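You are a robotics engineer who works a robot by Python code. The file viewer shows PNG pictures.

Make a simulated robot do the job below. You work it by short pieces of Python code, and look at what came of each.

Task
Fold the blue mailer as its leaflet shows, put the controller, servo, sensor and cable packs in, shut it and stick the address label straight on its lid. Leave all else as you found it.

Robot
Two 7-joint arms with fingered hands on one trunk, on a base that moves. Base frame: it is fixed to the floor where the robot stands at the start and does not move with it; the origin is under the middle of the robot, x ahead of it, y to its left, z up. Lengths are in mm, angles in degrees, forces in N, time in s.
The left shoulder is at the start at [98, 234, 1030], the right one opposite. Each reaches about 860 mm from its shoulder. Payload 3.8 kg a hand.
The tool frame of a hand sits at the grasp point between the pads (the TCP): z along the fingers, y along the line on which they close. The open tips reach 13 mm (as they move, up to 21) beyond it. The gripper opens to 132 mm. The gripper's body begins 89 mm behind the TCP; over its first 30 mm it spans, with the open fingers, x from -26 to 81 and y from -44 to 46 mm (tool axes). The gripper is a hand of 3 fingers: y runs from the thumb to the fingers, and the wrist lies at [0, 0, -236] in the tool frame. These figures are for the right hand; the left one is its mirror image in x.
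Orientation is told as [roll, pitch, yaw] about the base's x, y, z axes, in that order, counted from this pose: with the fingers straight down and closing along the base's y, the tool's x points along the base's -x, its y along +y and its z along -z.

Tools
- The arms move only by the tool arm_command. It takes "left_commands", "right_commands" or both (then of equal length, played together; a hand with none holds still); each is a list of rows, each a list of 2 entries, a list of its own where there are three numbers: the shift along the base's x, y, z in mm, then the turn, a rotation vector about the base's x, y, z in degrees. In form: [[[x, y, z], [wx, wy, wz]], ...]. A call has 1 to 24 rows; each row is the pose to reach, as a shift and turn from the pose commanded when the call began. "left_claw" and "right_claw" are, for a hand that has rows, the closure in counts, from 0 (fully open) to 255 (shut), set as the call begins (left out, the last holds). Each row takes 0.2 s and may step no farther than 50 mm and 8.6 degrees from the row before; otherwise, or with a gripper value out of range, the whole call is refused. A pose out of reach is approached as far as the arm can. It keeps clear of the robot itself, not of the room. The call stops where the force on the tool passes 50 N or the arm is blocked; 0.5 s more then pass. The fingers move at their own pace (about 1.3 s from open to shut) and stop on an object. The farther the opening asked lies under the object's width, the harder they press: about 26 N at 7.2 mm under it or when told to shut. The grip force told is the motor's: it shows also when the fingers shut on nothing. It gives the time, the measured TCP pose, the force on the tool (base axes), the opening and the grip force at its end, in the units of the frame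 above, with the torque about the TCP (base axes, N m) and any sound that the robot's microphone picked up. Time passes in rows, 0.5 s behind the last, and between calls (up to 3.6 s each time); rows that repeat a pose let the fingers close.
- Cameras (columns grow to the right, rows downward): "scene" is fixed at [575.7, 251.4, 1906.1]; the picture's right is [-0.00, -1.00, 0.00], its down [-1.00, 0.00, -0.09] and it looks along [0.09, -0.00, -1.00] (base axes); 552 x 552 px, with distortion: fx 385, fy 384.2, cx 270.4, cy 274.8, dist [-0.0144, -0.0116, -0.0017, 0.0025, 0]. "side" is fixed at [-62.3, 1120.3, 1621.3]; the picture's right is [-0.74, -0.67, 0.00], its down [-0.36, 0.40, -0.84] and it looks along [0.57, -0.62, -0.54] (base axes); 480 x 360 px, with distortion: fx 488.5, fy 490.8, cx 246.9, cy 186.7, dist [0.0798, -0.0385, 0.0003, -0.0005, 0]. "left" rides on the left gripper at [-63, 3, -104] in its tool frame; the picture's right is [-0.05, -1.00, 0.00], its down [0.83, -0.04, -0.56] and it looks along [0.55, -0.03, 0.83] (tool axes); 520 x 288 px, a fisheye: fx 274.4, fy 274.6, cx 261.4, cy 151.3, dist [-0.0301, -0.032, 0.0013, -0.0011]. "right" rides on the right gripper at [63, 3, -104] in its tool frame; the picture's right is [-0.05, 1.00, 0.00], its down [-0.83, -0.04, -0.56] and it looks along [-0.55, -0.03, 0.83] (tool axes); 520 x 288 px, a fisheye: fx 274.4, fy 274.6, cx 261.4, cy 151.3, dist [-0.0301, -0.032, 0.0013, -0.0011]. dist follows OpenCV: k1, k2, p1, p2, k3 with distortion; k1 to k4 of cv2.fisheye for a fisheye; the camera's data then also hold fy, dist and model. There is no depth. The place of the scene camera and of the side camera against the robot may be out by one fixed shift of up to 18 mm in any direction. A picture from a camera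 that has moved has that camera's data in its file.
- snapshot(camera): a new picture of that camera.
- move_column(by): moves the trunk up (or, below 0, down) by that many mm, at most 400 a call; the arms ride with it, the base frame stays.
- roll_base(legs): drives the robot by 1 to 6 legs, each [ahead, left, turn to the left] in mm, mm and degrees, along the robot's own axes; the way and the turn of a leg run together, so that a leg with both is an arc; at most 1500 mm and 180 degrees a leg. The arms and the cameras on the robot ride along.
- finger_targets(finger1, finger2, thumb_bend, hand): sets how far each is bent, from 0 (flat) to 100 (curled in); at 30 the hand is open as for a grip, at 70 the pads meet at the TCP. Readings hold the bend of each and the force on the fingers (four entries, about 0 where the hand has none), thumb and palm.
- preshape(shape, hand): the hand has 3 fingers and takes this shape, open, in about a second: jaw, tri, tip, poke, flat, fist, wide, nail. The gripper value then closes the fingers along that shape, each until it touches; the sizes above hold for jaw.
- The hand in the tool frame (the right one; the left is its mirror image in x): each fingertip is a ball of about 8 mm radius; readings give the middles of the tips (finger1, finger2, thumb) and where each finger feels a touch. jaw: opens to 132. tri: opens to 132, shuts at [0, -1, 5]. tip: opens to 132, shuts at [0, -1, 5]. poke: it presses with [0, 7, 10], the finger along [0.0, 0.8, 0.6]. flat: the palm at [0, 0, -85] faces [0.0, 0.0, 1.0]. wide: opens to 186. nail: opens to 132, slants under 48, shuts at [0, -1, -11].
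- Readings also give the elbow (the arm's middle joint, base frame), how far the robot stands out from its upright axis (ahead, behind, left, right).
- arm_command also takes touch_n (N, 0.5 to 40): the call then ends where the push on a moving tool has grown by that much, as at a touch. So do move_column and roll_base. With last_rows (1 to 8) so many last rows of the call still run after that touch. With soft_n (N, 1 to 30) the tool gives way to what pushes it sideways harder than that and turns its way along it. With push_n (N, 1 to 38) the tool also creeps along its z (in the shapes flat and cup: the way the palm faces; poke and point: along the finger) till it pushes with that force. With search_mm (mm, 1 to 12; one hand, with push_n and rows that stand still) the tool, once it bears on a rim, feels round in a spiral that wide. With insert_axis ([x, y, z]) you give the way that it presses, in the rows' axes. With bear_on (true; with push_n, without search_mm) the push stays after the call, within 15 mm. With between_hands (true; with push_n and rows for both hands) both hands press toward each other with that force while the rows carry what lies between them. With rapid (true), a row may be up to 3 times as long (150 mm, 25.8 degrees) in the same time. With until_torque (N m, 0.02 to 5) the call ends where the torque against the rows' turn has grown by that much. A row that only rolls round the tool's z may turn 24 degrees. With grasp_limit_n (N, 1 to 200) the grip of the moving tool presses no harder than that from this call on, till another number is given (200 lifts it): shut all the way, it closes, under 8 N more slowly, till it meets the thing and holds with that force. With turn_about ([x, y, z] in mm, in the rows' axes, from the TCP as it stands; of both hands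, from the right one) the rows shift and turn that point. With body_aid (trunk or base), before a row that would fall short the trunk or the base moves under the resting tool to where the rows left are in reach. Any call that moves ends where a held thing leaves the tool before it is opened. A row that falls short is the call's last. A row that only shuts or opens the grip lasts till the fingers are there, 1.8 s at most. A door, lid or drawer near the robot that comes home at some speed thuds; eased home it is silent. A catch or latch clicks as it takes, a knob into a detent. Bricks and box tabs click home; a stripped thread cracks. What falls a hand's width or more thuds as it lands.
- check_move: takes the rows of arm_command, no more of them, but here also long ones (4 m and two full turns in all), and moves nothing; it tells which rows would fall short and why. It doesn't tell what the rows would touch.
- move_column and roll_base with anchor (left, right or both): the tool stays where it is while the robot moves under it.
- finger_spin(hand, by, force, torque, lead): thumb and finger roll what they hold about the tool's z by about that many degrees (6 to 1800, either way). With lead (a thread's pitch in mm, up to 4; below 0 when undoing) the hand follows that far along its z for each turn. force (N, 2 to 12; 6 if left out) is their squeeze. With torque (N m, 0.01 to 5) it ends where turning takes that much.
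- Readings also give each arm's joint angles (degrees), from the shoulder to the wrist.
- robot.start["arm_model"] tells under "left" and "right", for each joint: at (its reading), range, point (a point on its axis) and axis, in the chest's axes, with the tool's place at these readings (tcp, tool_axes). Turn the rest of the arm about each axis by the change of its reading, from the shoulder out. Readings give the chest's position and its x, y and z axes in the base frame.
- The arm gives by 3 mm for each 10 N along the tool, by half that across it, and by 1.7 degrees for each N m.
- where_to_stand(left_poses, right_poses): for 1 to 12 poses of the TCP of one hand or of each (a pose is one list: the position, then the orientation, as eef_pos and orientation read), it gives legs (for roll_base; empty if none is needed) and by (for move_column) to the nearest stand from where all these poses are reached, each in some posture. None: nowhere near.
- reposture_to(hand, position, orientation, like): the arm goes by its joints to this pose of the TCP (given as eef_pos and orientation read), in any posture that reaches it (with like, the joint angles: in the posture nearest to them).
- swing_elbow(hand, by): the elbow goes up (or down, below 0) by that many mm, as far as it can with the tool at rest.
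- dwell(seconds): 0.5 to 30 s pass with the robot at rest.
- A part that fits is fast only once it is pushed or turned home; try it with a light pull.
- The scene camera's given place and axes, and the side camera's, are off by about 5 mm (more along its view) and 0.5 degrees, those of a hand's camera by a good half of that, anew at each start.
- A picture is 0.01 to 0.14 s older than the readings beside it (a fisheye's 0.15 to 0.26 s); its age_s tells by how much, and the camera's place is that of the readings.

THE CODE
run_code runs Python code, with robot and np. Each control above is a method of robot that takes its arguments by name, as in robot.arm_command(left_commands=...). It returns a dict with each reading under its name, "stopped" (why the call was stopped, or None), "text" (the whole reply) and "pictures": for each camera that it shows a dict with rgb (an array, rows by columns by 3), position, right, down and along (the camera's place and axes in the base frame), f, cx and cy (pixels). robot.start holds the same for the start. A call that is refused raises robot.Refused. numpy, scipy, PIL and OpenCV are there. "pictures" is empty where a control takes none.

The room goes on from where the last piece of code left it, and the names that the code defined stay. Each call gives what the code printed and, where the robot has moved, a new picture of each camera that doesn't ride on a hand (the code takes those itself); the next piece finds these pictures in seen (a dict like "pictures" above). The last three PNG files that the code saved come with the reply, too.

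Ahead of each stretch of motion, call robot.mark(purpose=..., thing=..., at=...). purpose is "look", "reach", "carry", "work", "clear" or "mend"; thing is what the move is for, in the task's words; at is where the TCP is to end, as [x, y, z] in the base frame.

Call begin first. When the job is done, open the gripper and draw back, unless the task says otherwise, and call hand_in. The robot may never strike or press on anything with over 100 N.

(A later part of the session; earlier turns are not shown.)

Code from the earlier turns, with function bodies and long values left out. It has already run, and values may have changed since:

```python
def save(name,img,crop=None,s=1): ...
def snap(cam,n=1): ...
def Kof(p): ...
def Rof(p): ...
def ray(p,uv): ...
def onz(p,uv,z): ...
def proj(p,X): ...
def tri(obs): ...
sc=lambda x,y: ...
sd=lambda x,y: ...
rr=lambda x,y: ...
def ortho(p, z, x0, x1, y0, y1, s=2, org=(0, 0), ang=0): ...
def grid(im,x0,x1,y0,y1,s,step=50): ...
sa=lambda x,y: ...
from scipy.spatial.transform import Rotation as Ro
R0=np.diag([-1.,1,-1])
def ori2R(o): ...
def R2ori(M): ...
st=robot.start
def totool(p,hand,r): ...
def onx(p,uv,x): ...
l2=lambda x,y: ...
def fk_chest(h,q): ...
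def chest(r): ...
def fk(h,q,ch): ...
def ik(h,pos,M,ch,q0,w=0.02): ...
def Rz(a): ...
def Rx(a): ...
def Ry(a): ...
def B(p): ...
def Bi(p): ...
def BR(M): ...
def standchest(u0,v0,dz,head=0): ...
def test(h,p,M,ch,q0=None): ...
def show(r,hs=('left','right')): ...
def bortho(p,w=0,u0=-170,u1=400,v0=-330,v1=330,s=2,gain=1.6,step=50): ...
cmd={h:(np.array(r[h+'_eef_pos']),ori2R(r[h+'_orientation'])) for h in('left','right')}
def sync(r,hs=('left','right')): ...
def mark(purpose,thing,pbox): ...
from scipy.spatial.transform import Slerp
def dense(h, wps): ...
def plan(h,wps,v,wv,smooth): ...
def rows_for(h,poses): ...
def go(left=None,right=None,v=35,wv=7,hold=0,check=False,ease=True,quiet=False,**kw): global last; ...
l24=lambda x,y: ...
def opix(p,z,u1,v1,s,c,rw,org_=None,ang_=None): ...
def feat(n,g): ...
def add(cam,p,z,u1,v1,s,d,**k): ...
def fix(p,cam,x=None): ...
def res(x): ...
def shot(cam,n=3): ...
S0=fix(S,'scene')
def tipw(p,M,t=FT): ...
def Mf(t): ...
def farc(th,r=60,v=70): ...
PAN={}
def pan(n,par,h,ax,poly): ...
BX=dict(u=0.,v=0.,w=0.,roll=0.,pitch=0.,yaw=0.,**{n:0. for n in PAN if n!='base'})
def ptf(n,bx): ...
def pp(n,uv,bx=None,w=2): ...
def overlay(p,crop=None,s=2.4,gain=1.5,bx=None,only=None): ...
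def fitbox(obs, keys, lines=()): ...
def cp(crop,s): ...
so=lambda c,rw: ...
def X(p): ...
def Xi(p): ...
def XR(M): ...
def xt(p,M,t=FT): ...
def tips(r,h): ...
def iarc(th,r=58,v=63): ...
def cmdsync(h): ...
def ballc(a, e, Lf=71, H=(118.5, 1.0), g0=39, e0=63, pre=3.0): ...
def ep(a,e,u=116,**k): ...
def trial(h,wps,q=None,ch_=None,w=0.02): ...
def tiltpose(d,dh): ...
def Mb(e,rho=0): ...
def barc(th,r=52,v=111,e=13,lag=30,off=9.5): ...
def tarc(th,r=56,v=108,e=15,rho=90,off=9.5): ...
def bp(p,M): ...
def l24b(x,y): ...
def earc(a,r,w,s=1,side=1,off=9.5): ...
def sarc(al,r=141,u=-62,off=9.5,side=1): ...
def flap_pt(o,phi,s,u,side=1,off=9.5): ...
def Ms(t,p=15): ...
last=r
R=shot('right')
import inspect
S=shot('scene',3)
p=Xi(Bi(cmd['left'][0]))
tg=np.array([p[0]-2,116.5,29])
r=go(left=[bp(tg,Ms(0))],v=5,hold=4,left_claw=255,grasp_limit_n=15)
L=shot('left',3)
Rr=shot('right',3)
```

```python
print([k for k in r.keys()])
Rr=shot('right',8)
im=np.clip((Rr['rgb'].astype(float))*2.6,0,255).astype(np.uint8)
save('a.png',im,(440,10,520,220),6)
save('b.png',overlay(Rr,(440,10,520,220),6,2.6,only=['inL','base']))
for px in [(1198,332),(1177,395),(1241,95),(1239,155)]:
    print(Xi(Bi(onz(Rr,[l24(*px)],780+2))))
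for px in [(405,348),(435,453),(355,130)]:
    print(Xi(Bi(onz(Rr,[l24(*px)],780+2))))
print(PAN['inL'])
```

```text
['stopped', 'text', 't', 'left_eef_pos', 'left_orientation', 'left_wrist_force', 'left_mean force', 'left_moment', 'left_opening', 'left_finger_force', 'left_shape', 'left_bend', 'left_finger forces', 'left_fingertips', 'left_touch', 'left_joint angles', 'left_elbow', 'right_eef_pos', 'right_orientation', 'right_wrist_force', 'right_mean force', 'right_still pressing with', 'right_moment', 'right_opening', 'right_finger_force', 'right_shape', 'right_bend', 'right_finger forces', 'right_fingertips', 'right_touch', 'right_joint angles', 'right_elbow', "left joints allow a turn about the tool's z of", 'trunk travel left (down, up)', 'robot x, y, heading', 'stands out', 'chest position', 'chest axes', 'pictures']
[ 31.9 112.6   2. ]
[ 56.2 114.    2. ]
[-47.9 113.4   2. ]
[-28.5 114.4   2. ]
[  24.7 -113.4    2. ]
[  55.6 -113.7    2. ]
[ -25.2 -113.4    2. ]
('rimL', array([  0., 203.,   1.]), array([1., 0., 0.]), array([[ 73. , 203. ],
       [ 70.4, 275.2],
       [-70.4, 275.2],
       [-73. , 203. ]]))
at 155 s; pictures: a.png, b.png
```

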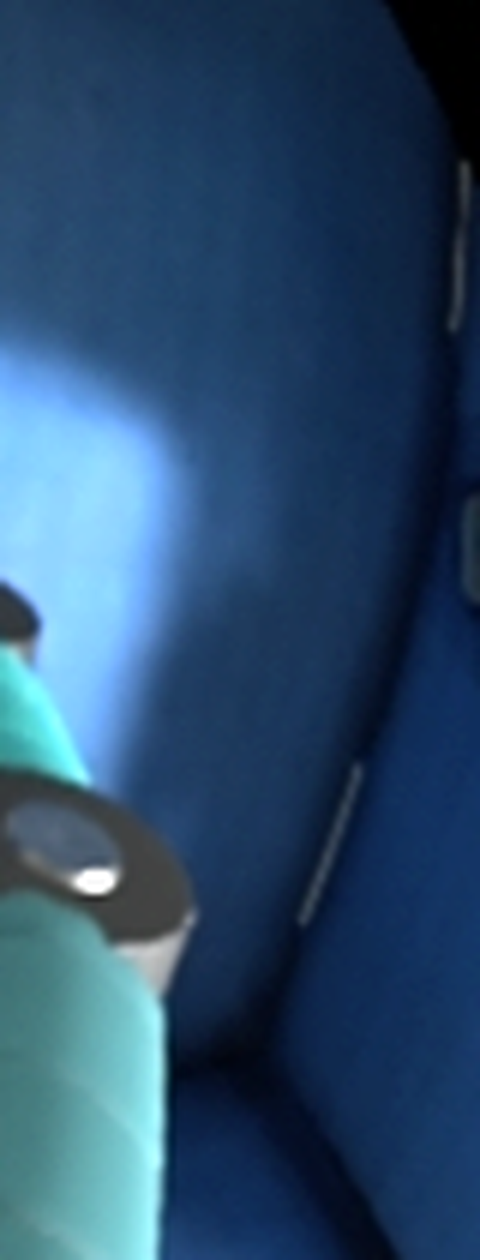

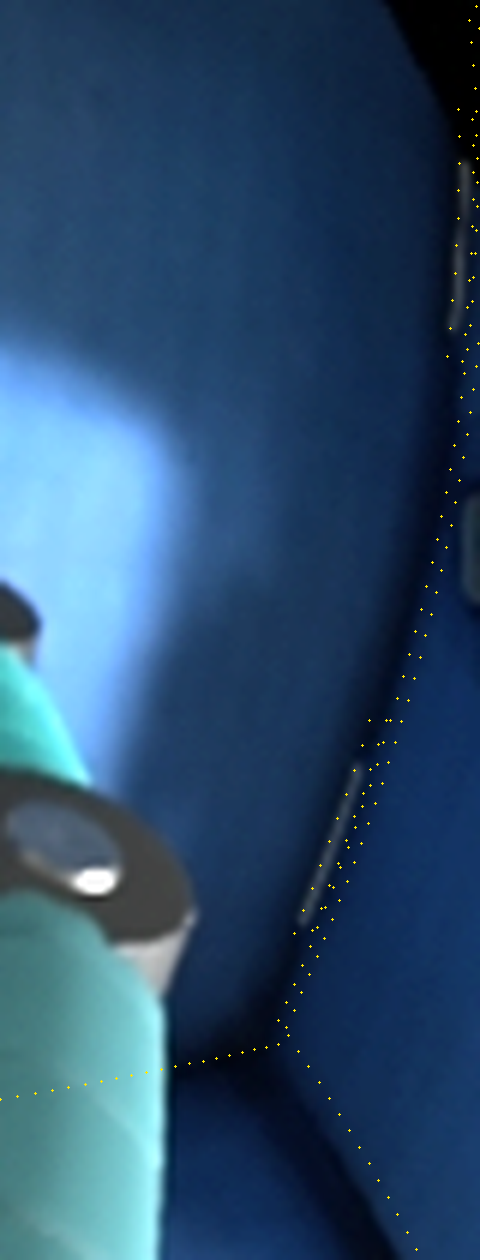

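```python
for px in [(582,300),(675,300),(593,20),(686,20),(578,650),(650,650)]:
    print(Xi(Bi(onz(L,[l24(*px)],780+76.5))))
tg=np.array([p[0]-2,118,26])
mark('work','blue mailer',X(tg))
r=go(left=[bp(tg,Ms(0))],v=2,hold=3,left_claw=255,grasp_limit_n=200)
print(r['text'][:700]); print(tips(r,'left'))
Rr=shot('right',8)
im=np.clip((Rr['rgb'].astype(float))*2.6,0,255).astype(np.uint8)
save('a.png',im,(440,10,520,220),6)
```

```text
[  4.  121.7  76.5]
[  4.4 112.8  76.5]
[ 30.7 121.8  76.5]
[ 31.2 113.3  76.5]
[-40.2 121.4  76.5]
[-39.8 112.3  76.5]
t 155.9 stopped: None
left box [-123.8  118.7   29.2] ori [-0.5, -15.4, 6.0] F [ 1.4 -2.9  6.9] open 9.6 ff [11.1, 10.0, 0.1, 0.1, 24.5, 0.0]
   q [82.5, 24.9, -66.3, 98.1, -127.4, 97.8, 9.9] elbow [-150.3  418.1  238. ] bend [69.0, 69.0, 68.0] tips [[-11.7, 9.9, 4.3], [11.7, 10.5, 3.3], [1.2, -9.7, 3.1]]
left_touch [[-11.7, 4.5, 4.1], [11.8, 5.1, 2.2], [0.2, -4.0, 2.8]]
right_touch [[12.0, 75.9, 11.0], [-11.2, 73.8, 10.7], [-0.3, -75.5, 11.0]]
t: 155.9
left_eef_pos: [533.8, 198.8, 809.2]
left_orientation: [-0.5, -15.4, 6.0]
left_wrist_force: [1.7, -2.7, 6.9]
left_mean force: [2.45, -3.11, 6.67]
left_moment: [0.03, -0.03, 0.05]
left_opening: 9.6
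left_finger_force: 26.2
left_shape: wide
left_bend: [69.0, 69.0, 68.0]
left_finger forces: [11.1, 10.0, 0.1, 0.1, 24.5, 0.0]
left_fingertips: [[-11.7, 9.9, 4.3], [11.7, 10.5, 3.3], [1.2, -9.7, 3.1]]
left_touch: [[-11.7, 4.5, 4.1], [11.8, 5.1, 2.2], [0.2, -4.0, 2.8]]
left_joint angles: [82.5, 24.9, -66.3, 98.1, -127.4, 97.8, 9.9]
left_elbow: [474.2, 493.4, 1018.0]
right_eef_pos: [577.6, 22.1, 794.0]
right_orientation: [0.3, -0.3, 5.9]
right_wrist_force: [-0.6, -0.3, 17.8]
right_mean force: [
[[  1.6 126.   28.1]
 [-21.2 126.6  22.8]
 [-11.2 106.4  26. ]]
at 156 s; pictures: scene, side, a.png
```

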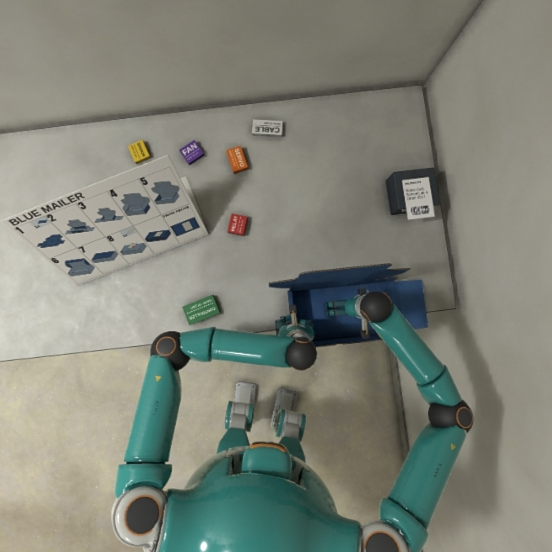

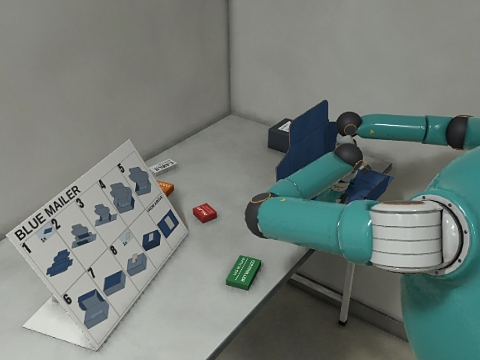

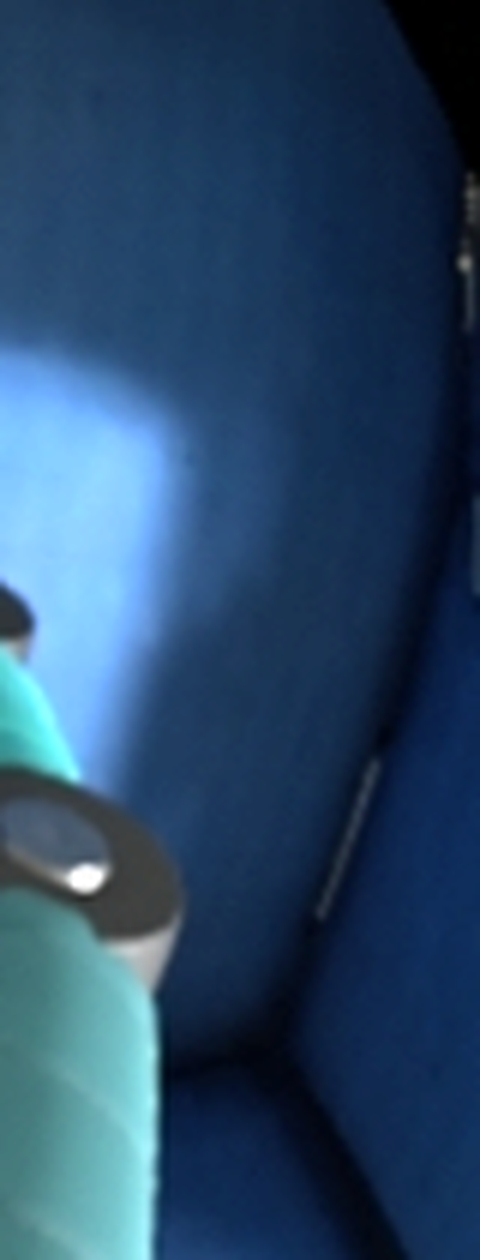

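```python
print(r['text'][700:])
c=cp((440,10,520,220),6)
for px in [(376,760),(320,918),(470,175),(468,325)]:
    print(Xi(Bi(onz(Rr,[c(*px)],780+2))))
save('b.png',overlay(Rr,None,2.4,1.8,only=['inL','base']))
# right flap's tabs, flat
S=shot('scene',8)
save('a.png',bortho(S,2,-220,0,-320,-180,5,2.2,20))
save('c.png',bortho(S0,2,-150,150,-330,-180,4,2.0,20))
```

```text
-0.88, 0.06, 17.97]
right_still pressing with: 18
right_moment: [0.11, 0.07, 0.01]
right_opening: 131.9
right_finger_force: 0.0
right_shape: jaw
right_bend: [30.0, 30.0, 30.0]
right_finger forces: [6.2, 3.4, 0.0, 0.0, 8.3, 0.1]
right_fingertips: [[12.3, 74.8, 5.3], [-12.0, 74.0, 4.1], [0.3, -75.0, 4.2]]
right_touch: [[12.0, 75.9, 11.0], [-11.2, 73.8, 10.7], [-0.3, -75.5, 11.0]]
right_joint angles: [72.6, 46.3, -51.4, 85.3, -111.3, 92.4, 123.1]
right_elbow: [329.0, -142.2, 1025.1]
left joints allow a turn about the tool's z of: [190.0, -180.0]
trunk travel left (down, up): [-435.0, 46.0]
robot x, y, heading: [73.3, 292.1, -9.8]
stands out: [591.0, 280.0, 327.0, 466.0]
chest position: [92.4, 291.8, 1139.2]
chest axes: [[0.9378, -0.1572, -0.3096], [0.1653, 0.9862, -0.0001], [0.3054, -0.0511, 0.9509]]
[ 30.3 117.1   2. ]
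[ 54.7 117.3   2. ]
[-48.9 115.5   2. ]
[-29.5 117.2   2. ]
at 156 s; pictures: b.png, a.png, c.png
```

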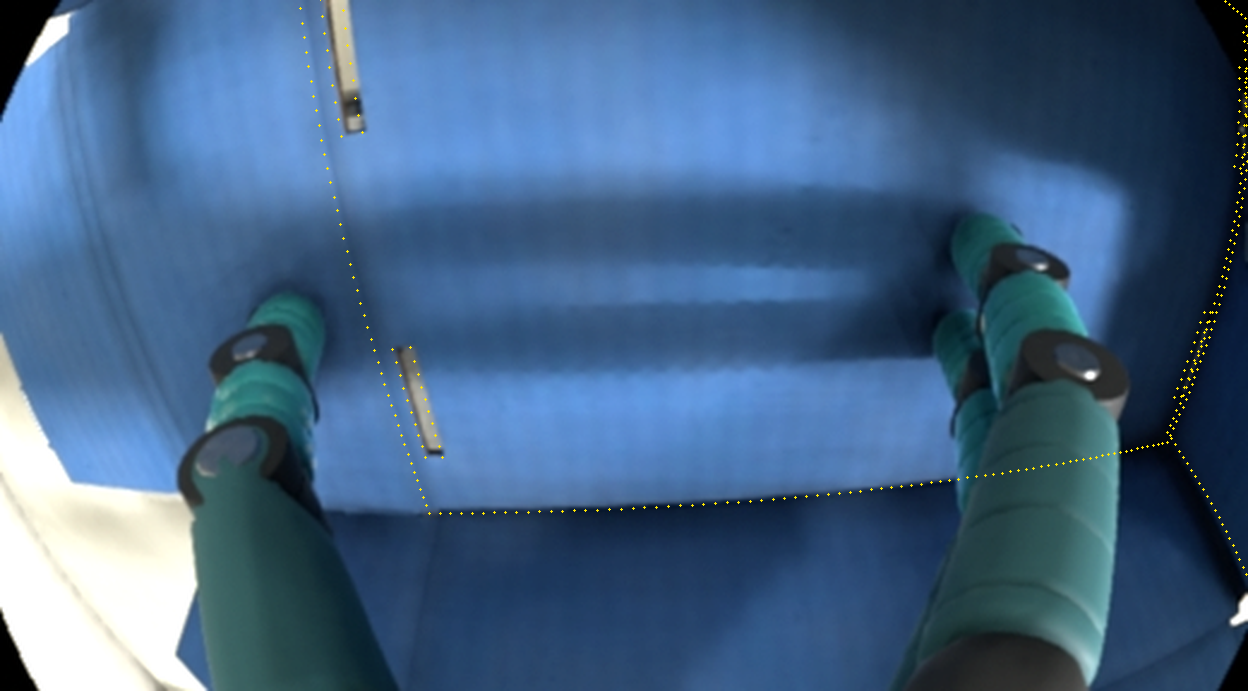

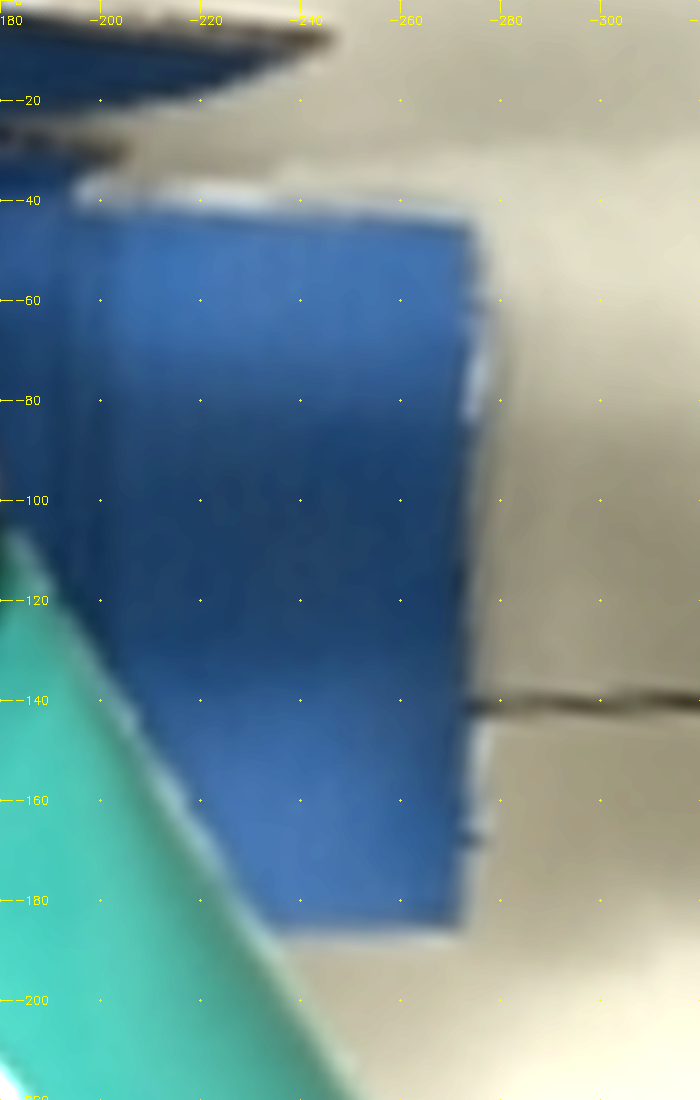

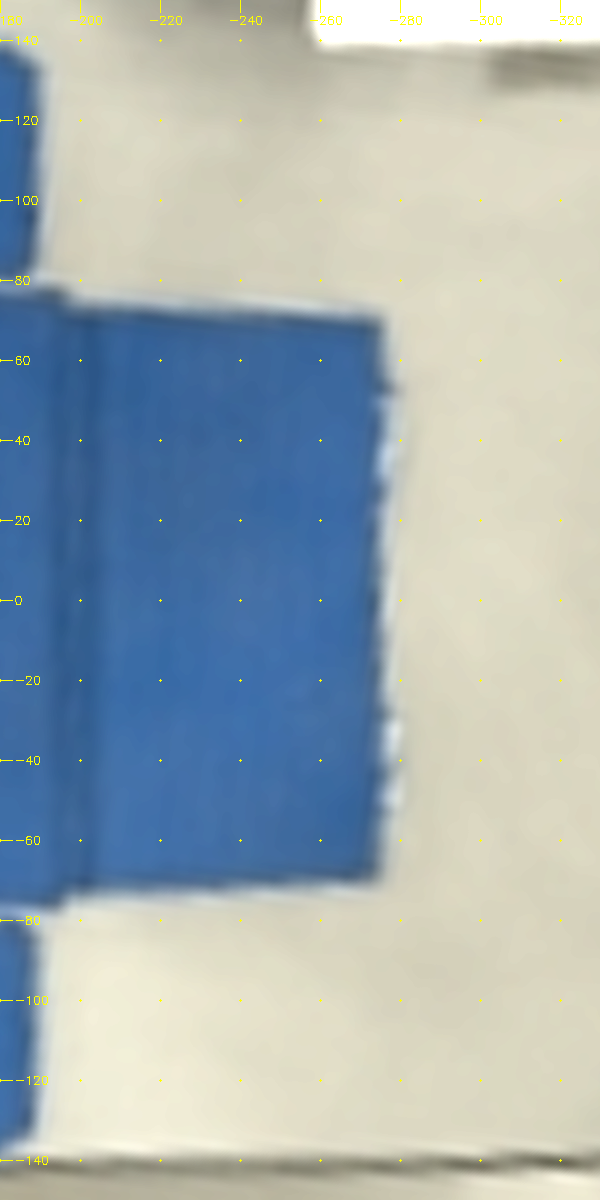

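```python
import linecache
ks=[k for k in linecache.cache if 'site-packages' not in k and 'lib/python' not in k]
print(ks[-20:])
print(earc.__code__.co_filename, sarc.__code__.co_filename, flap_pt.__code__.co_filename)
print([(j['range']) for j in robot.start['arm_model']['right']['joints']] if 'joints' in robot.start['arm_model']['right'] else robot.start['arm_model']['right'])
```

```text
['code57', 'code58', 'code59', 'code60', 'code61', 'code62', 'code63', 'code64', 'code65', 'code66', 'code67', 'code68', 'code69', 'code70', 'code71', 'code72', 'code73', 'code74', 'code75', 'code76']
code59 code61 code65
{'at': [150.84, -19.38, 88.89, 104.53, 67.93, 115.16, 29.73], 'range': [[-66.0, 170.0], [-23.0, 147.0], [-147.0, 147.0], [2.0, 144.0], [-164.0, 164.0], [-115.0, 115.0], [-172.0, 172.0]], 'point': [[20.0, -173.9, 0.0], [29.9, -231.6, 36.5], [67.8, -156.5, 84.3], [164.2, 0.6, 217.7], [193.3, -56.5, 294.1], [227.0, -215.6, 414.6], [255.3, -215.6, 367.4]], 'axis': [[0.0, -0.9553, 0.2955], [0.8732, -0.144, -0.4656], [0.3914, 0.7764, 0.4939], [0.8787, -0.1558, -0.4513], [0.1664, -0.7859, 0.5955], [0.7448, 0.496, 0.4464], [0.5141, -0.0001, -0.8577]], 'slides': [False, False, False, False, False, False, False], 'tcp': [348.5, -215.6, 211.9], 'tool_axes': [[-0.8577, 0.0, -0.5141], [0.0, 1.0, -0.0001], [0.5141, -0.0001, -0.8577]]}
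at 156 s; pictures: none, as the robot has not moved
```

```python
SM=np.diag([1,-1,1.]); TM=np.diag([-1,1,1.])
def mir(M): return SM@M@TM
def Mbr(e,rho=0): return mir(Mb(e,rho))
def Msr(t,p=15): return mir(Ms(t,p))
F2r=np.array([-11.7,37.7,5.5]); TJ60=np.array([0,-39.4,4.6]); FM60=np.array([0,37.7,5.]); TJ50=np.array([0,-34.,3.8]); FM50=np.array([0,32.7,4.8])
def rightseq(e=18):
    A=[xt(earc(a,r_,w,1,-1),Mbr(e,75),F2r) for a,r_,w in((2,60,15),(45,56,19),(90,41,21))]
    A+=[xt(earc(0,60,16,-1,-1),Mbr(e,98),TJ60),xt([-38.5,-97,28],Mbr(e,90),TJ60)]
    A+=[xt([-63,-303,30],Mbr(48,5),FM60),xt([-63,-295,-25],Mbr(50,0),FM60)]+[xt(sarc(al,r_,u,side=-1),Mbr(e_),FM60) for al,r_,u,e_ in((0,141,-62,50),(40,140,-45,55),(97,137,-30,68))]
    A+=[xt([-14,-248,150],Msr(40,12),TJ50),xt([-10,-232,104],Msr(42),TJ50),xt(flap_pt(90,70,44,-10,-1),Msr(25),TJ50),bp([-10,-117,29],Msr(0))]
    return A
BX0=dict(BX); BX['v']=155
ch=chest(last)
for e in (18,35):
    print('e',e); trial('right',rightseq(e),q=np.array([50,55,-50,100,-100,60,60.]))
BX.update(BX0)
```

```text
e 18
right [-63. -22.  37.] [ 78.  30. -48.  11. -47. 101. 167.] 4.3 wrist [ -70. -245.  113.] elbow [-313. -118.  232.]
right [-104.   -8.   41.] [ 72.  48. -69.  49. -24.  83. 172.] 0.0 wrist [-105. -233.  114.] elbow [-375. -202.  238.]
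right [-112.   29.   43.] [ 74.  51. -76.  60. -18.  73. 172.] 0.0 wrist [-113. -196.  116.] elbow [-379. -212.  251.]
right [-162.  -25.   23.] [ 66.  57. -71.  63. -21.  78. 145.] 0.0 wrist [-163. -250.   96.] elbow [-423. -240.  243.]
right [-113.   54.   29.] [ 72.  48. -74.  62. -21.  70. 158.] 0.0 wrist [-114. -171.  102.] elbow [-379. -206.  238.]
right [-181. -123.   59.] [ 113.   75. -147.  102.   40.   32.  172.] 106.3 wrist [-293. -250.  176.] elbow [-438. -265.  438.]
right [-178. -114.    3.] [ 111.   69. -147.  103.   49.   23.  172.] 93.0 wrist [-286. -219.  155.] elbow [-409. -252.  426.]
right [-177.  -81.   19.] [ 116.   68. -147.  109.   53.   17.  172.] 88.2 wrist [-280. -182.  176.] elbow [-401. -243.  443.]
right [-160.  -51.  109.] [ 103.   75. -100.   94.  139.  -58.   94.] 0.0 wrist [-160. -187.  303.] elbow [-426. -263.  417.]
right [-144.   75.  156.] [ 122.   60. -105.  104.  126.  -53.  127.] 0.0 wrist [-144.  -14.  376.] elbow [-358. -195.  480.]
right [-125. -121.  131.] [ 97.  78. -93.  82. 147. -62.  73.] 0.0 wrist [-163. -273.  309.] elbow [-447. -275.  404.]
right [-120. -105.   85.] [ 90.  75. -92.  81. 149. -55.  67.] 0.0 wrist [-166. -263.  254.] elbow [-439. -274.  376.]
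right [-121.   44.   95.] [ 113.   65. -107.  109.  109.  -34.  125.] 0.0 wrist [-177.  -56.  302.] elbow [-378. -227.  441.]
right [-124.   38.   29.] [ 114.   50. -112.  110.   74.  -49.  166.] 0.0 wrist [-185.   38.  257.] elbow [-317. -168.  429.]
e 35
right [-63. -16.  35.] [ 89.  47. -97.  47. -16.  74. 172.] 0.0 wrist [ -64. -210.  171.] elbow [-331. -185.  304.]
right [-104.   -2.   39.] [  91.   56. -101.   67.  -13.   63.  172.] 0.0 wrist [-105. -195.  175.] elbow [-358. -218.  332.]
right [-112.   35.   41.] [  95.   56. -106.   74.  -10.   55.  172.] 0.0 wrist [-113. -159.  177.] elbow [-352. -214.  347.]
right [-162.  -23.   23.] [  88.   65. -102.   79.  -15.   58.  145.] 0.0 wrist [-163. -217.  159.] elbow [-400. -251.  338.]
right [-113.   54.   31.] [  93.   54. -104.   76.  -12.   53.  159.] 0.0 wrist [-114. -139.  166.] elbow [-350. -211.  336.]
right [-181. -123.   59.] [ 113.   75. -147.  102.   40.   32.  172.] 106.3 wrist [-293. -250.  176.] elbow [-438. -265.  438.]
right [-178. -114.    3.] [ 111.   69. -147.  103.   49.   23.  172.] 93.0 wrist [-286. -219.  155.] elbow [-409. -252.  426.]
right [-177.  -81.   19.] [ 116.   68. -147.  109.   53.   17.  172.] 88.2 wrist [-280. -182.  176.] elbow [-401. -243.  443.]
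right [-160.  -51.  109.] [ 103.   75. -100.   94.  139.  -58.   94.] 0.0 wrist [-160. -187.  303.] elbow [-426. -263.  417.]
right [-144.   75.  156.] [ 122.   60. -105.  104.  126.  -53.  127.] 0.0 wrist [-144.  -14.  376.] elbow [-358. -195.  480.]
right [-125. -121.  131.] [ 97.  78. -93.  82. 147. -62.  73.] 0.0 wrist [-163. -273.  309.] elbow [-447. -275.  404.]
right [-120. -105.   85.] [ 90.  75. -92.  81. 149. -55.  67.] 0.0 wrist [-166. -263.  254.] elbow [-439. -274.  376.]
right [-121.   44.   95.] [ 113.   65. -107.  109.  109.  -34.  125.] 0.0 wrist [-177.  -56.  302.] elbow [-378. -227.  441.]
right [-124.   38.   29.] [ 114.   50. -112.  110.   74.  -49.  166.] 0.0 wrist [-185.   38.  257.] elbow [-317. -168.  429.]
at 156 s; pictures: none, as the robot has not moved
```

```python
def dtrial(h,wps,q,ch_=None,pr=True,w=0.05):
    ch_=ch if ch_ is None else ch_; q=np.array(q,float); prev=None; out=[]
    for p,M in wps:
        n=1 if prev is None else max(1,int(max(np.linalg.norm(p-prev[0])/30,np.degrees(Ro.from_matrix(M@prev[1].T).magnitude())/8)))
        for k in range(1,n+1):
            if prev is None: pk,Mk_=p,M
            else: pk=prev[0]+(p-prev[0])*k/n; Mk_=Slerp([0,1],Ro.from_matrix([prev[1],M]))(k/n).as_matrix()
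            q,e=ik(h,B(pk),BR(Mk_),ch_,q,w)
        pts=fk(h,q,ch_)[2]; prev=(p,M); out.append((q,e,Bi(pts[3])))
        if pr: print(h,np.round(p),q.round(),round(e,1),'wrist',Bi(pts[5]).round(),'elbow',Bi(pts[3]).round())
    return out
for (u_,v_,y_) in ((-75,150,-20),(-60,165,-16)):
    BX.update(u=u_,v=v_,yaw=y_); print(u_,v_,y_)
    st_=[(Bi(last['right_eef_pos']),R0),(Bi(last['right_eef_pos'])+[-20,0,130],R0),bp([10,-215,110],Mbr(45,120))]
    dtrial('right',st_+rightseq(25),last['right_joint angles'])
BX.update(BX0)
```

```text
-75 150 -20
right [-100.  -62.   14.] [  73.   46.  -51.   85. -111.   93.  123.] 0.0 wrist [-100.  -62.  250.] elbow [-366. -199.  248.]
right [-120.  -62.  144.] [  81.   53.  -45.   95. -101.  106.  128.] 0.0 wrist [-120.  -62.  380.] elbow [-363. -218.  305.]
right [-139.  -55.  110.] [ 73.  78. -64.  98. -51.  53. 172.] 0.1 wrist [-196. -213.  277.] elbow [-478. -289.  343.]
right [-87. -31.  36.] [ 77.  63. -87.  72.  -7.  52. 172.] 0.0 wrist [-160. -233.  136.] elbow [-412. -252.  297.]
right [-120.   -4.   40.] [ 76.  68. -88.  85.  -7.  43. 171.] 0.0 wrist [-193. -206.  140.] elbow [-433. -266.  308.]
right [-115.   33.   42.] [ 79.  65. -90.  89.  -5.  37. 172.] 0.0 wrist [-188. -168.  142.] elbow [-419. -259.  309.]
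right [-181.   -3.   23.] [ 67.  74. -83.  96.  -9.  39. 145.] 0.0 wrist [-254. -204.  123.] elbow [-480. -284.  302.]
right [-109.   55.   30.] [ 76.  62. -87.  88.  -9.  35. 159.] 0.0 wrist [-182. -147.  130.] elbow [-411. -250.  292.]
right [-233.  -89.   59.] [ 120.   85. -147.  123.   58.    7.  172.] 62.2 wrist [-344. -182.  215.] elbow [-486. -277.  460.]
right [-226.  -82.    3.] [ 114.   75. -147.  117.   65.   11.  172.] 46.4 wrist [-325. -182.  177.] elbow [-438. -264.  442.]
right [-214.  -51.   19.] [ 119.   72. -147.  119.   70.    9.  172.] 40.8 wrist [-309. -157.  195.] elbow [-421. -252.  455.]
right [-188.  -29.  109.] [ 110.   83. -110.  114.  130.  -37.  120.] 0.0 wrist [-234. -156.  303.] elbow [-468. -275.  446.]
right [-131.   84.  156.] [ 129.   58. -114.  108.  122.  -42.  151.] 0.0 wrist [-161.    1.  376.] elbow [-358. -180.  508.]
right [-179. -106.  131.] [ 105.   94. -106.  110.  141.  -36.   94.] 0.0 wrist [-266. -236.  309.] elbow [-529. -291.  442.]
right [-168.  -92.   85.] [  95.   89. -104.  109.  145.  -27.   85.] 0.0 wrist [-265. -225.  254.] elbow [-508. -293.  416.]
right [-120.   48.   95.] [ 141.   47. -147.  115.  106.   -2.  162.] 2.2 wrist [-203.  -28.  302.] elbow [-342. -122.  550.]
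right [-124.   43.   29.] [ 139.   25. -147.  103.  112.  -21.  172.] 15.6 wrist [-161.   59.  263.] elbow [-287.  -15.  524.]
-60 165 -16
right [-100.  -62.   14.] [  73.   46.  -51.   85. -111.   93.  123.] 0.0 wrist [-100.  -62.  250.] elbow [-366. -199.  248.]
right [-120.  -62.  144.] [  81.   53.  -45.   95. -101.  106.  128.] 0.0 wrist [-120.  -62.  380.] elbow [-363. -218.  305.]
right [-110.  -44.  110.] [ 71.  69. -55.  89. -57.  62. 172.] 0.1 wrist [-156. -205.  277.] elbow [-445. -272.  310.]
right [-59. -17.  36.] [ 81.  55. -90.  61.  -6.  59. 172.] 0.0 wrist [-118. -223.  136.] elbow [-375. -224.  289.]
right [-94.   8.  40.] [ 80.  61. -91.  76.  -6.  49. 172.] 0.0 wrist [-153. -198.  140.] elbow [-399. -245.  303.]
right [-92.  45.  42.] [ 83.  59. -93.  81.  -5.  43. 172.] 0.0 wrist [-151. -160.  142.] elbow [-388. -238.  307.]
right [-155.    5.   23.] [ 72.  68. -87.  88.  -9.  44. 146.] 0.0 wrist [-214. -201.  123.] elbow [-446. -270.  299.]
right [-87.  68.  30.] [ 80.  56. -90.  80.  -8.  41. 159.] 0.0 wrist [-146. -138.  130.] elbow [-381. -229.  290.]
right [-200.  -84.   59.] [ 121.   79. -147.  119.   59.   10.  172.] 69.5 wrist [-314. -180.  213.] elbow [-454. -265.  463.]
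right [-195.  -77.    3.] [ 115.   70. -147.  113.   66.   13.  172.] 55.8 wrist [-297. -176.  175.] elbow [-411. -249.  442.]
right [-185.  -45.   19.] [ 119.   67. -147.  115.   71.   11.  172.] 50.6 wrist [-283. -149.  193.] elbow [-396. -236.  456.]
right [-160.  -21.  109.] [ 110.   77. -109.  107.  135.  -40.  113.] 0.2 wrist [-198. -151.  303.] elbow [-437. -264.  442.]
right [-111.   96.  156.] [ 129.   54. -114.  102.  128.  -43.  142.] 0.0 wrist [-135.   11.  376.] elbow [-342. -162.  507.]
right [-146.  -98.  131.] [ 104.   87. -103.  102.  144.  -40.   90.] 0.0 wrist [-224. -234.  309.] elbow [-491. -285.  434.]
right [-136.  -83.   85.] [  95.   83. -101.  101.  146.  -33.   82.] 0.0 wrist [-224. -223.  254.] elbow [-474. -285.  405.]
right [-98.  60.  95.] [ 138.   47. -142.  109.  134.   -7.  131.] 0.0 wrist [-178.  -21.  302.] elbow [-333. -124.  536.]
right [-102.   55.   29.] [ 139.   22. -147.  101.  110.  -20.  172.] 5.9 wrist [-153.   71.  260.] elbow [-283.   -2.  519.]
at 156 s; pictures: none, as the robot has not moved
```

```python
S=shot('scene',6)
save('a.png',bortho(S,22,-160,60,220,460,4,1.4,20))
def Msf(t,p=0): return Ry(-p)@Rx(t)@R0   # right hand, fingers inward (+v), tilted t toward +v
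def rightseq2(e=18):
    A=[xt(earc(a,r_,w,1,-1),Mbr(e,80),F2r) for a,r_,w in((2,60,15),(45,56,19),(90,41,21))]
    A+=[xt(earc(0,60,16,-1,-1),Mbr(e,98),TJ60),xt([-38.5,-97,28],Mbr(e,90),TJ60)]
    A+=[xt([-55,-303,30],Mbr(48,175),TJ60),xt([-55,-295,-25],Mbr(50,180),TJ60)]+[xt(sarc(al,r_,u,side=-1),Mbr(e_,180),TJ60) for al,r_,u,e_ in((0,141,-55,50),(40,140,-35,55),(97,137,-10,68))]
    A+=[xt([-5,-248,150],Msf(40),FM50),xt([-5,-232,104],Msf(42),FM50),xt(flap_pt(90,70,44,-5,-1),Msf(25),FM50),bp([-5,-117,29],Msf(0))]
    return A
print(Mbr(50,180).round(2),Msf(40).round(2))
BX.update(u=-60,v=150,yaw=-16)
st_=[(Bi(last['right_eef_pos']),R0),(Bi(last['right_eef_pos'])+[-20,0,130],R0),bp([20,-215,110],Mbr(45,125))]
dtrial('right',st_+rightseq2(20),last['right_joint angles'])
Mhold=Rz(90)@R0
dtrial('left',[(Bi(last['left_eef_pos']),Ms(0)),bp([-11,116,30],Ms(0)),bp([-11,116,115],Ms(0)),bp([5,40,115],Mhold),bp([5,30,14],Mhold)],last['left_joint angles'])
BX.update(BX0)
```

```text
[[-1.   0.   0. ]
 [ 0.   0.8  0.6]
 [ 0.   0.6 -0.8]] [[-1.   0.   0. ]
 [ 0.   0.8  0.6]
 [ 0.   0.6 -0.8]]
right [-100.  -62.   14.] [  73.   46.  -51.   85. -111.   93.  123.] 0.0 wrist [-100.  -62.  250.] elbow [-366. -199.  248.]
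right [-120.  -62.  144.] [  81.   53.  -45.   95. -101.  106.  128.] 0.0 wrist [-120.  -62.  380.] elbow [-363. -218.  305.]
right [-100.  -62.  110.] [ 57.  54. -23.  83. -78.  83. 172.] 0.0 wrist [-146. -223.  277.] elbow [-440. -241.  225.]
right [-61. -34.  34.] [ 69.  51. -66.  53. -23.  68. 172.] 0.0 wrist [-123. -247.  115.] elbow [-394. -218.  237.]
right [-96.  -9.  38.] [ 66.  58. -69.  70. -19.  58. 172.] 0.0 wrist [-158. -223.  119.] elbow [-425. -245.  251.]
right [-94.  28.  40.] [ 69.  58. -74.  75. -17.  51. 172.] 0.0 wrist [-155. -185.  121.] elbow [-415. -242.  257.]
right [-155.  -10.   23.] [ 59.  66. -68.  82. -19.  53. 150.] 0.0 wrist [-217. -224.  104.] elbow [-472. -268.  254.]
right [-87.  52.  30.] [ 68.  55. -73.  75. -19.  49. 163.] 0.0 wrist [-148. -161.  110.] elbow [-407. -230.  244.]
right [-186. -102.   60.] [ 66.  82. -66.  96. -49.  55. 104.] 0.0 wrist [-229. -254.  235.] elbow [-506. -296.  340.]
right [-187.  -92.    4.] [ 64.  77. -68.  94. -54.  50.  99.] 0.0 wrist [-229. -238.  185.] elbow [-494. -290.  312.]
right [-178.  -61.   20.] [ 67.  76. -69.  98. -57.  48. 106.] 0.0 wrist [-219. -207.  201.] elbow [-483. -288.  317.]
right [-150.  -37.  110.] [ 81.  77. -69. 102. -62.  56. 123.] 0.0 wrist [-187. -167.  303.] elbow [-458. -282.  361.]
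right [-91.  77. 157.] [101.  56. -76.  96. -75.  67. 150.] 0.0 wrist [-116.   -8.  376.] elbow [-341. -204.  392.]
right [-141. -114.  133.] [ 77.  80. -64.  89. -50.  65. 105.] 0.0 wrist [-183. -260.  314.] elbow [-477. -289.  361.]
right [-136.  -98.   86.] [ 73.  76. -65.  87. -50.  61. 102.] 0.0 wrist [-180. -250.  261.] elbow [-468. -284.  335.]
right [-95.  45.  96.] [ 93.  59. -77.  96. -76.  60. 142.] 0.0 wrist [-123.  -51.  310.] elbow [-362. -224.  359.]
right [-97.  39.  29.] [100.  44. -89.  88. -90.  72. 156.] 0.0 wrist [-97.  39. 265.] elbow [-303. -157.  357.]
left [-124.  119.   29.] [  83.   24.  -66.   97. -127.   98.   10.] 0.0 wrist [-185.  119.  257.] elbow [-152.  415.  241.]
left [-39. 265.  30.] [  75.   53.  -62.  108. -121.   84.  -20.] 0.0 wrist [-97. 281. 258.] elbow [-151.  575.  271.]
left [-39. 265. 115.] [  83.   56.  -57.  111. -111.   91.  -20.] 0.0 wrist [-97. 281. 343.] elbow [-141.  576.  314.]
left [-44. 187. 115.] [  86.   35.  -50.   86. -108.  105.   62.] 0.0 wrist [-44. 187. 351.] elbow [-131.  465.  284.]
left [-47. 177.  14.] [  79.   31.  -55.   81. -115.   95.   59.] 0.0 wrist [-47. 177. 250.] elbow [-148.  459.  237.]
at 156 s; pictures: a.png
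```

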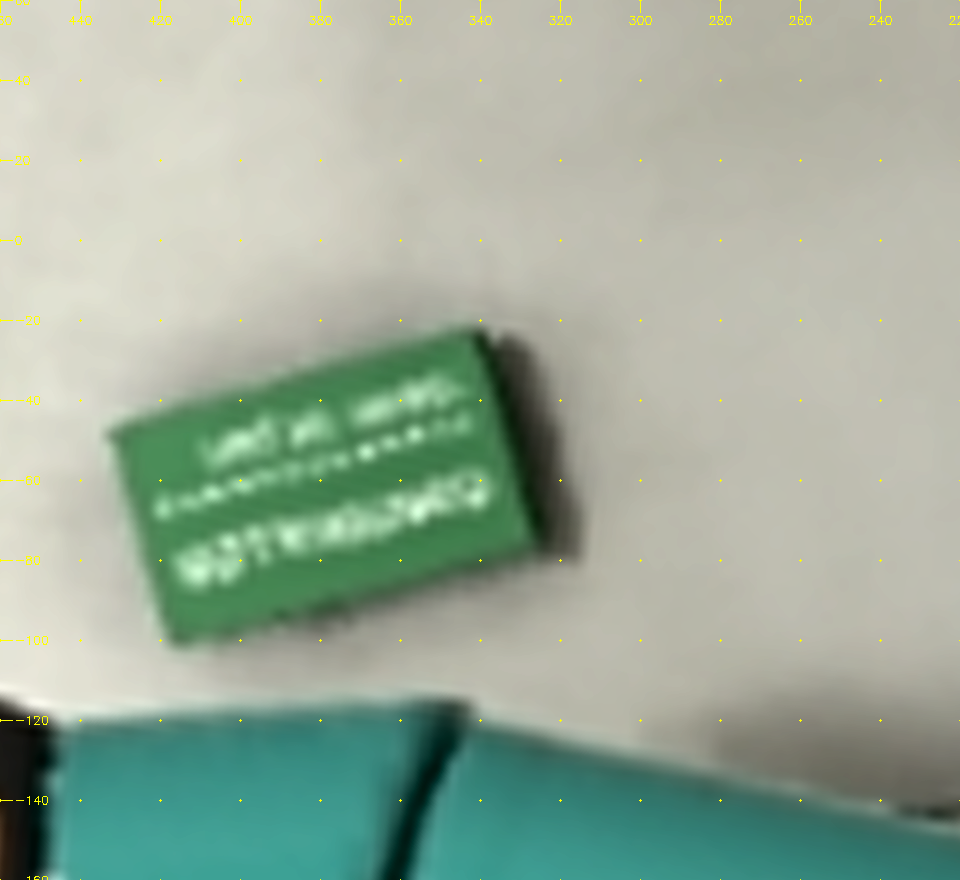

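```python
cmdsync('right')
pl=Xi(Bi(last['left_eef_pos'])); print(pl)
pr=Bi(last['right_eef_pos'])
Mk=Mbr(20,80)
mark('clear','blue mailer',pr+[-15,0,110])
r=go(right=[(pr+[-15,0,110],R0)],left=[bp(pl+[0,0,.7],Ms(0))],v=32,right_claw=60,quiet=True); show(r)
BX.update(u=-72,v=160,yaw=-12)
wl=[bp(pl+[0,0,1],Ms(0))]
wr=[bp([10,-225,115],Mbr(55,135))]
go(left=wl,right=wr,v=22,check=True)
mark('carry','blue mailer',wl[-1][0])
r=go(left=wl,right=wr,v=22,right_claw=140,hold=1)
S=shot('scene',4); L=shot('left'); Rr=shot('right')
save('a.png',overlay(S,(190,230,410,370),6,1.3)); save('b.png',np.vstack([overlay(L),overlay(Rr)]))
```

```text
right commanded [-100.4  -61.6    3.9] measured [-99.8 -61.8  14. ]
[-10.9 116.1  29.2]
t 158.0 stopped: None
left box [-124.9  118.3   29.8] ori [-0.3, -15.3, 6.0] F [ 0.6 -0.5  0.7] open 9.6 ff [11.0, 10.1, 0.0, 0.0, 21.3, 0.1]
   q [82.7, 24.6, -66.3, 97.9, -127.1, 98.1, 10.1] elbow [-148.6  416.7  244.3] bend [69.0, 69.0, 68.0] tips [[-11.9, 11.0, 4.3], [12.3, 10.4, 2.9], [1.2, -9.7, 3.1]]
right box [-114.8  -63.3  124. ] ori [-0.1, 0.4, 6.2] F [-0.2  0.   0. ] open 98.0 ff [0.0, 0.1, 0.1, 0.0, 0.0, 0.1]
   q [81.4, 53.3, -49.1, 93.5, -100.4, 101.7, 128.0] elbow [-360.6 -219.2  307.5] bend [39.0, 39.0, 40.0] tips [[12.2, 57.9, 4.9], [-11.6, 57.4, 5.0], [0.5, -60.4, 4.5]]
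left_touch [[-11.5, 5.3, 4.0], [11.0, 4.8, 2.4], [-0.1, -4.0, 2.8]]
every row is in reach
left fingertips at the last pose, as now bent (base frame): [[594.0, 372.0, 809.0], [571.0, 374.0, 804.0], [580.0, 352.0, 807.0]]
right fingertips at the last pose, as now bent (base frame): [[605.0, 61.0, 920.0], [621.0, 45.0, 910.0], [523.0, -7.0, 868.0]]
t 161.4 stopped: None
left box [-59.3 276.4  28.3] ori [-0.1, -15.2, -5.3] F [-1.2 -0.4  3.2] open 9.4 ff [11.1, 11.1, 0.0, 0.1, 22.8, 0.0]
   q [73.9, 54.3, -62.7, 113.5, -122.2, 85.8, -12.1] elbow [-157.5  584.9  267.1] bend [69.0, 69.0, 68.0] tips [[-12.0, 9.6, 4.1], [12.3, 11.2, 4.0], [1.2, -9.7, 3.1]]
right box [-108.4  -62.   115.4] ori [26.3, 24.2, -44.7] F [-0.4 -1.3  0.4] open 59.5 ff [0.0, 0.0, 0.1, 0.1, 0.0, 0.1]
   q [63.9, 57.6, -32.1, 86.0, -79.9, 84.8, 164.4] elbow [-422.7 -247.7  259. ] bend [52.0, 52.0, 52.0] tips [[12.0, 38.4, 4.3], [-11.9, 37.5, 5.1], [-0.3, -38.9, 3.5]]
left_touch [[-11.3, 5.2, 4.2], [11.2, 5.5, 3.0], [0.4, -4.4, 2.8]]
at 161 s; pictures: scene, side, a.png, b.png
```

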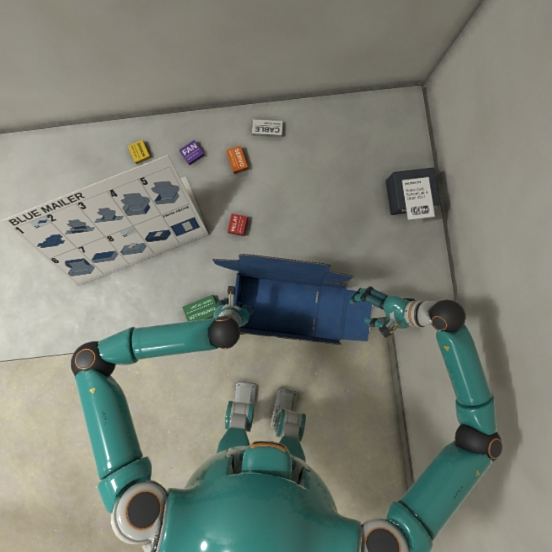

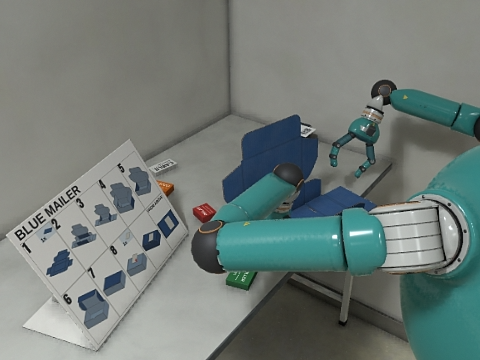

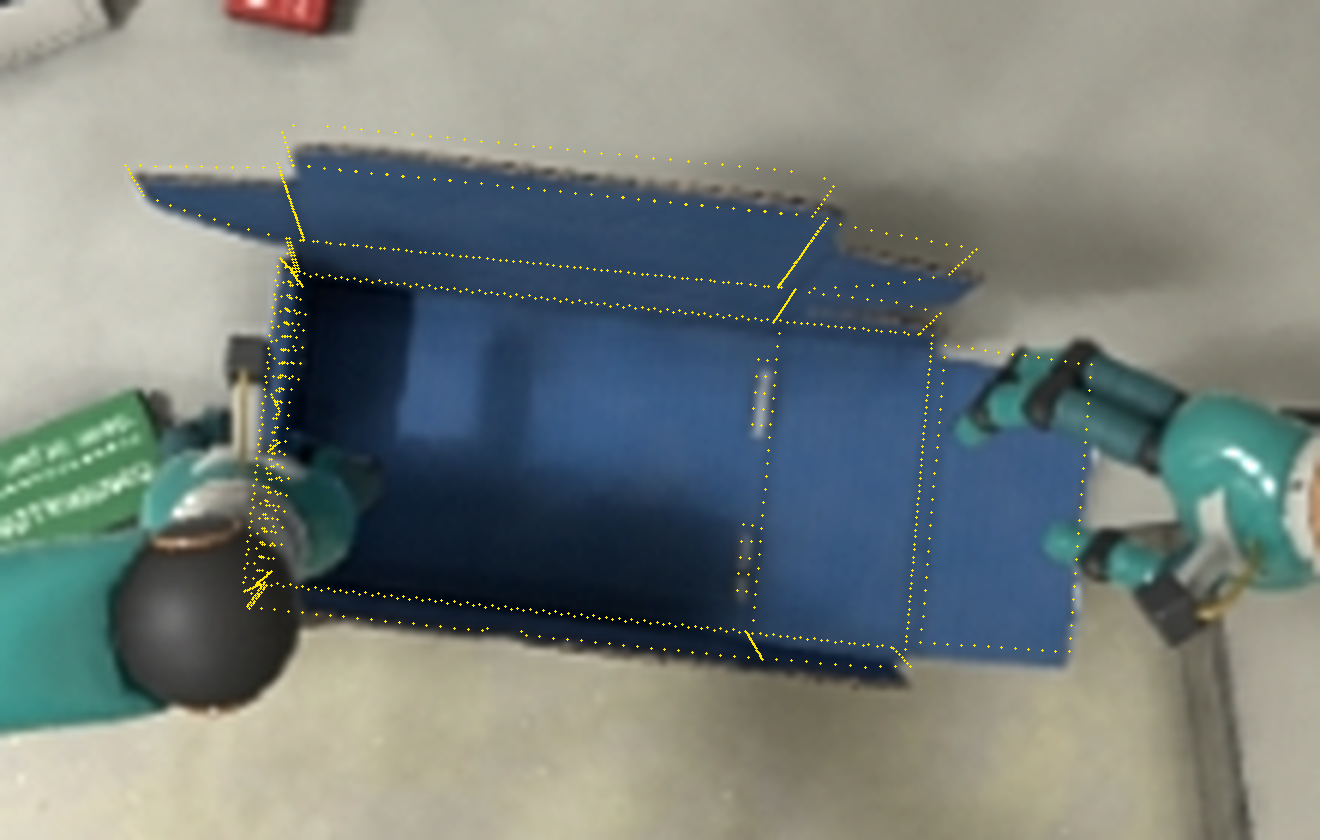

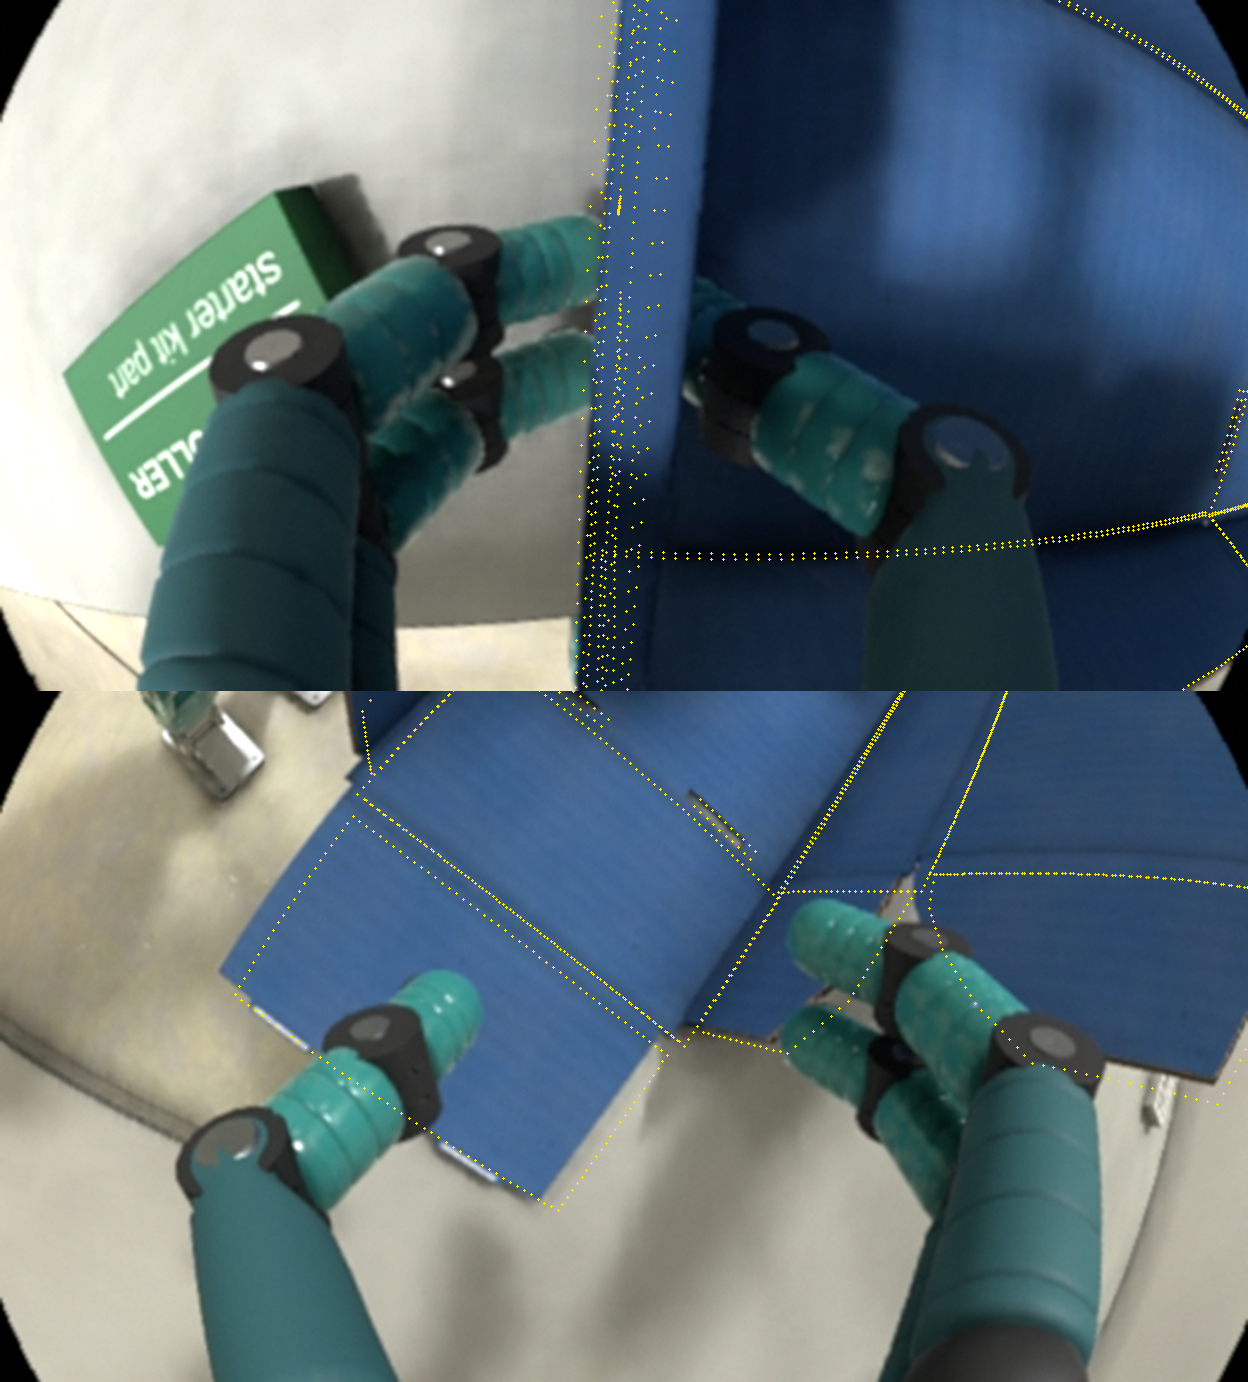

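```python
fitbox([(Rr,'inR',(-70.4,-275.2),l24b(220,971)),(Rr,'inR',(70.4,-275.2),l24b(541,1200)),(Rr,'base',(24.5,-114.3),l24b(690,795)),(Rr,'outR',(-77,-196),l24b(347,777)),(Rr,'lfR',(302,-176),l24b(1216,1083))][:4],['u','v','yaw'])
p_=Bi(cmd['left'][0])
mark('clear','blue mailer',p_+[0,0,4])
r=go(left=[(p_+[0,0,3],None)],hold=2,left_claw=200); print(r['text'][-400:])
S=shot('scene',4); L=shot('left'); Rr=shot('right')
save('a.png',overlay(S,(190,230,410,370),6,1.3)); save('b.png',np.vstack([overlay(L,gain=2.2,only=['base']),overlay(Rr)]))
```

```text
{'u': -73.6, 'v': 161.7, 'yaw': -13.4} res [ 0.4  0.6 -0.9  0.1 -0.4 -0.6  0.9 -0.1]
t 162.5 stopped: None
left box [-59.8 276.4  31.7] ori [-0.1, -15.1, -5.9] F [0.1 0.2 0. ] open 38.6 ff [0.0, 0.0, 0.1, 0.1, 0.1, 0.0]
   q [74.1, 54.6, -62.6, 113.8, -121.8, 85.9, -12.6] elbow [-156.5  587.3  270.9] bend [59.0, 59.0, 58.0] tips [[-12.7, 25.8, 4.4], [11.8, 26.0, 5.5], [0.3, -27.9, 3.9]]
3.9, 57.7, -32.1, 86.0, -79.9, 84.7, 164.4]
right_elbow: [276.2, -201.6, 1038.3]
left joints allow a turn about the tool's z of: [170.0, -210.0]
trunk travel left (down, up): [-435.0, 46.0]
robot x, y, heading: [73.2, 292.1, -9.8]
stands out: [594.0, 280.0, 488.0, 533.0]
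chest position: [92.6, 291.7, 1139.1]
chest axes: [[0.9376, -0.1571, -0.3102], [0.1652, 0.9863, 0.0], [0.3059, -0.0513, 0.9507]]
at 162 s; pictures: scene, side, a.png, b.png
```

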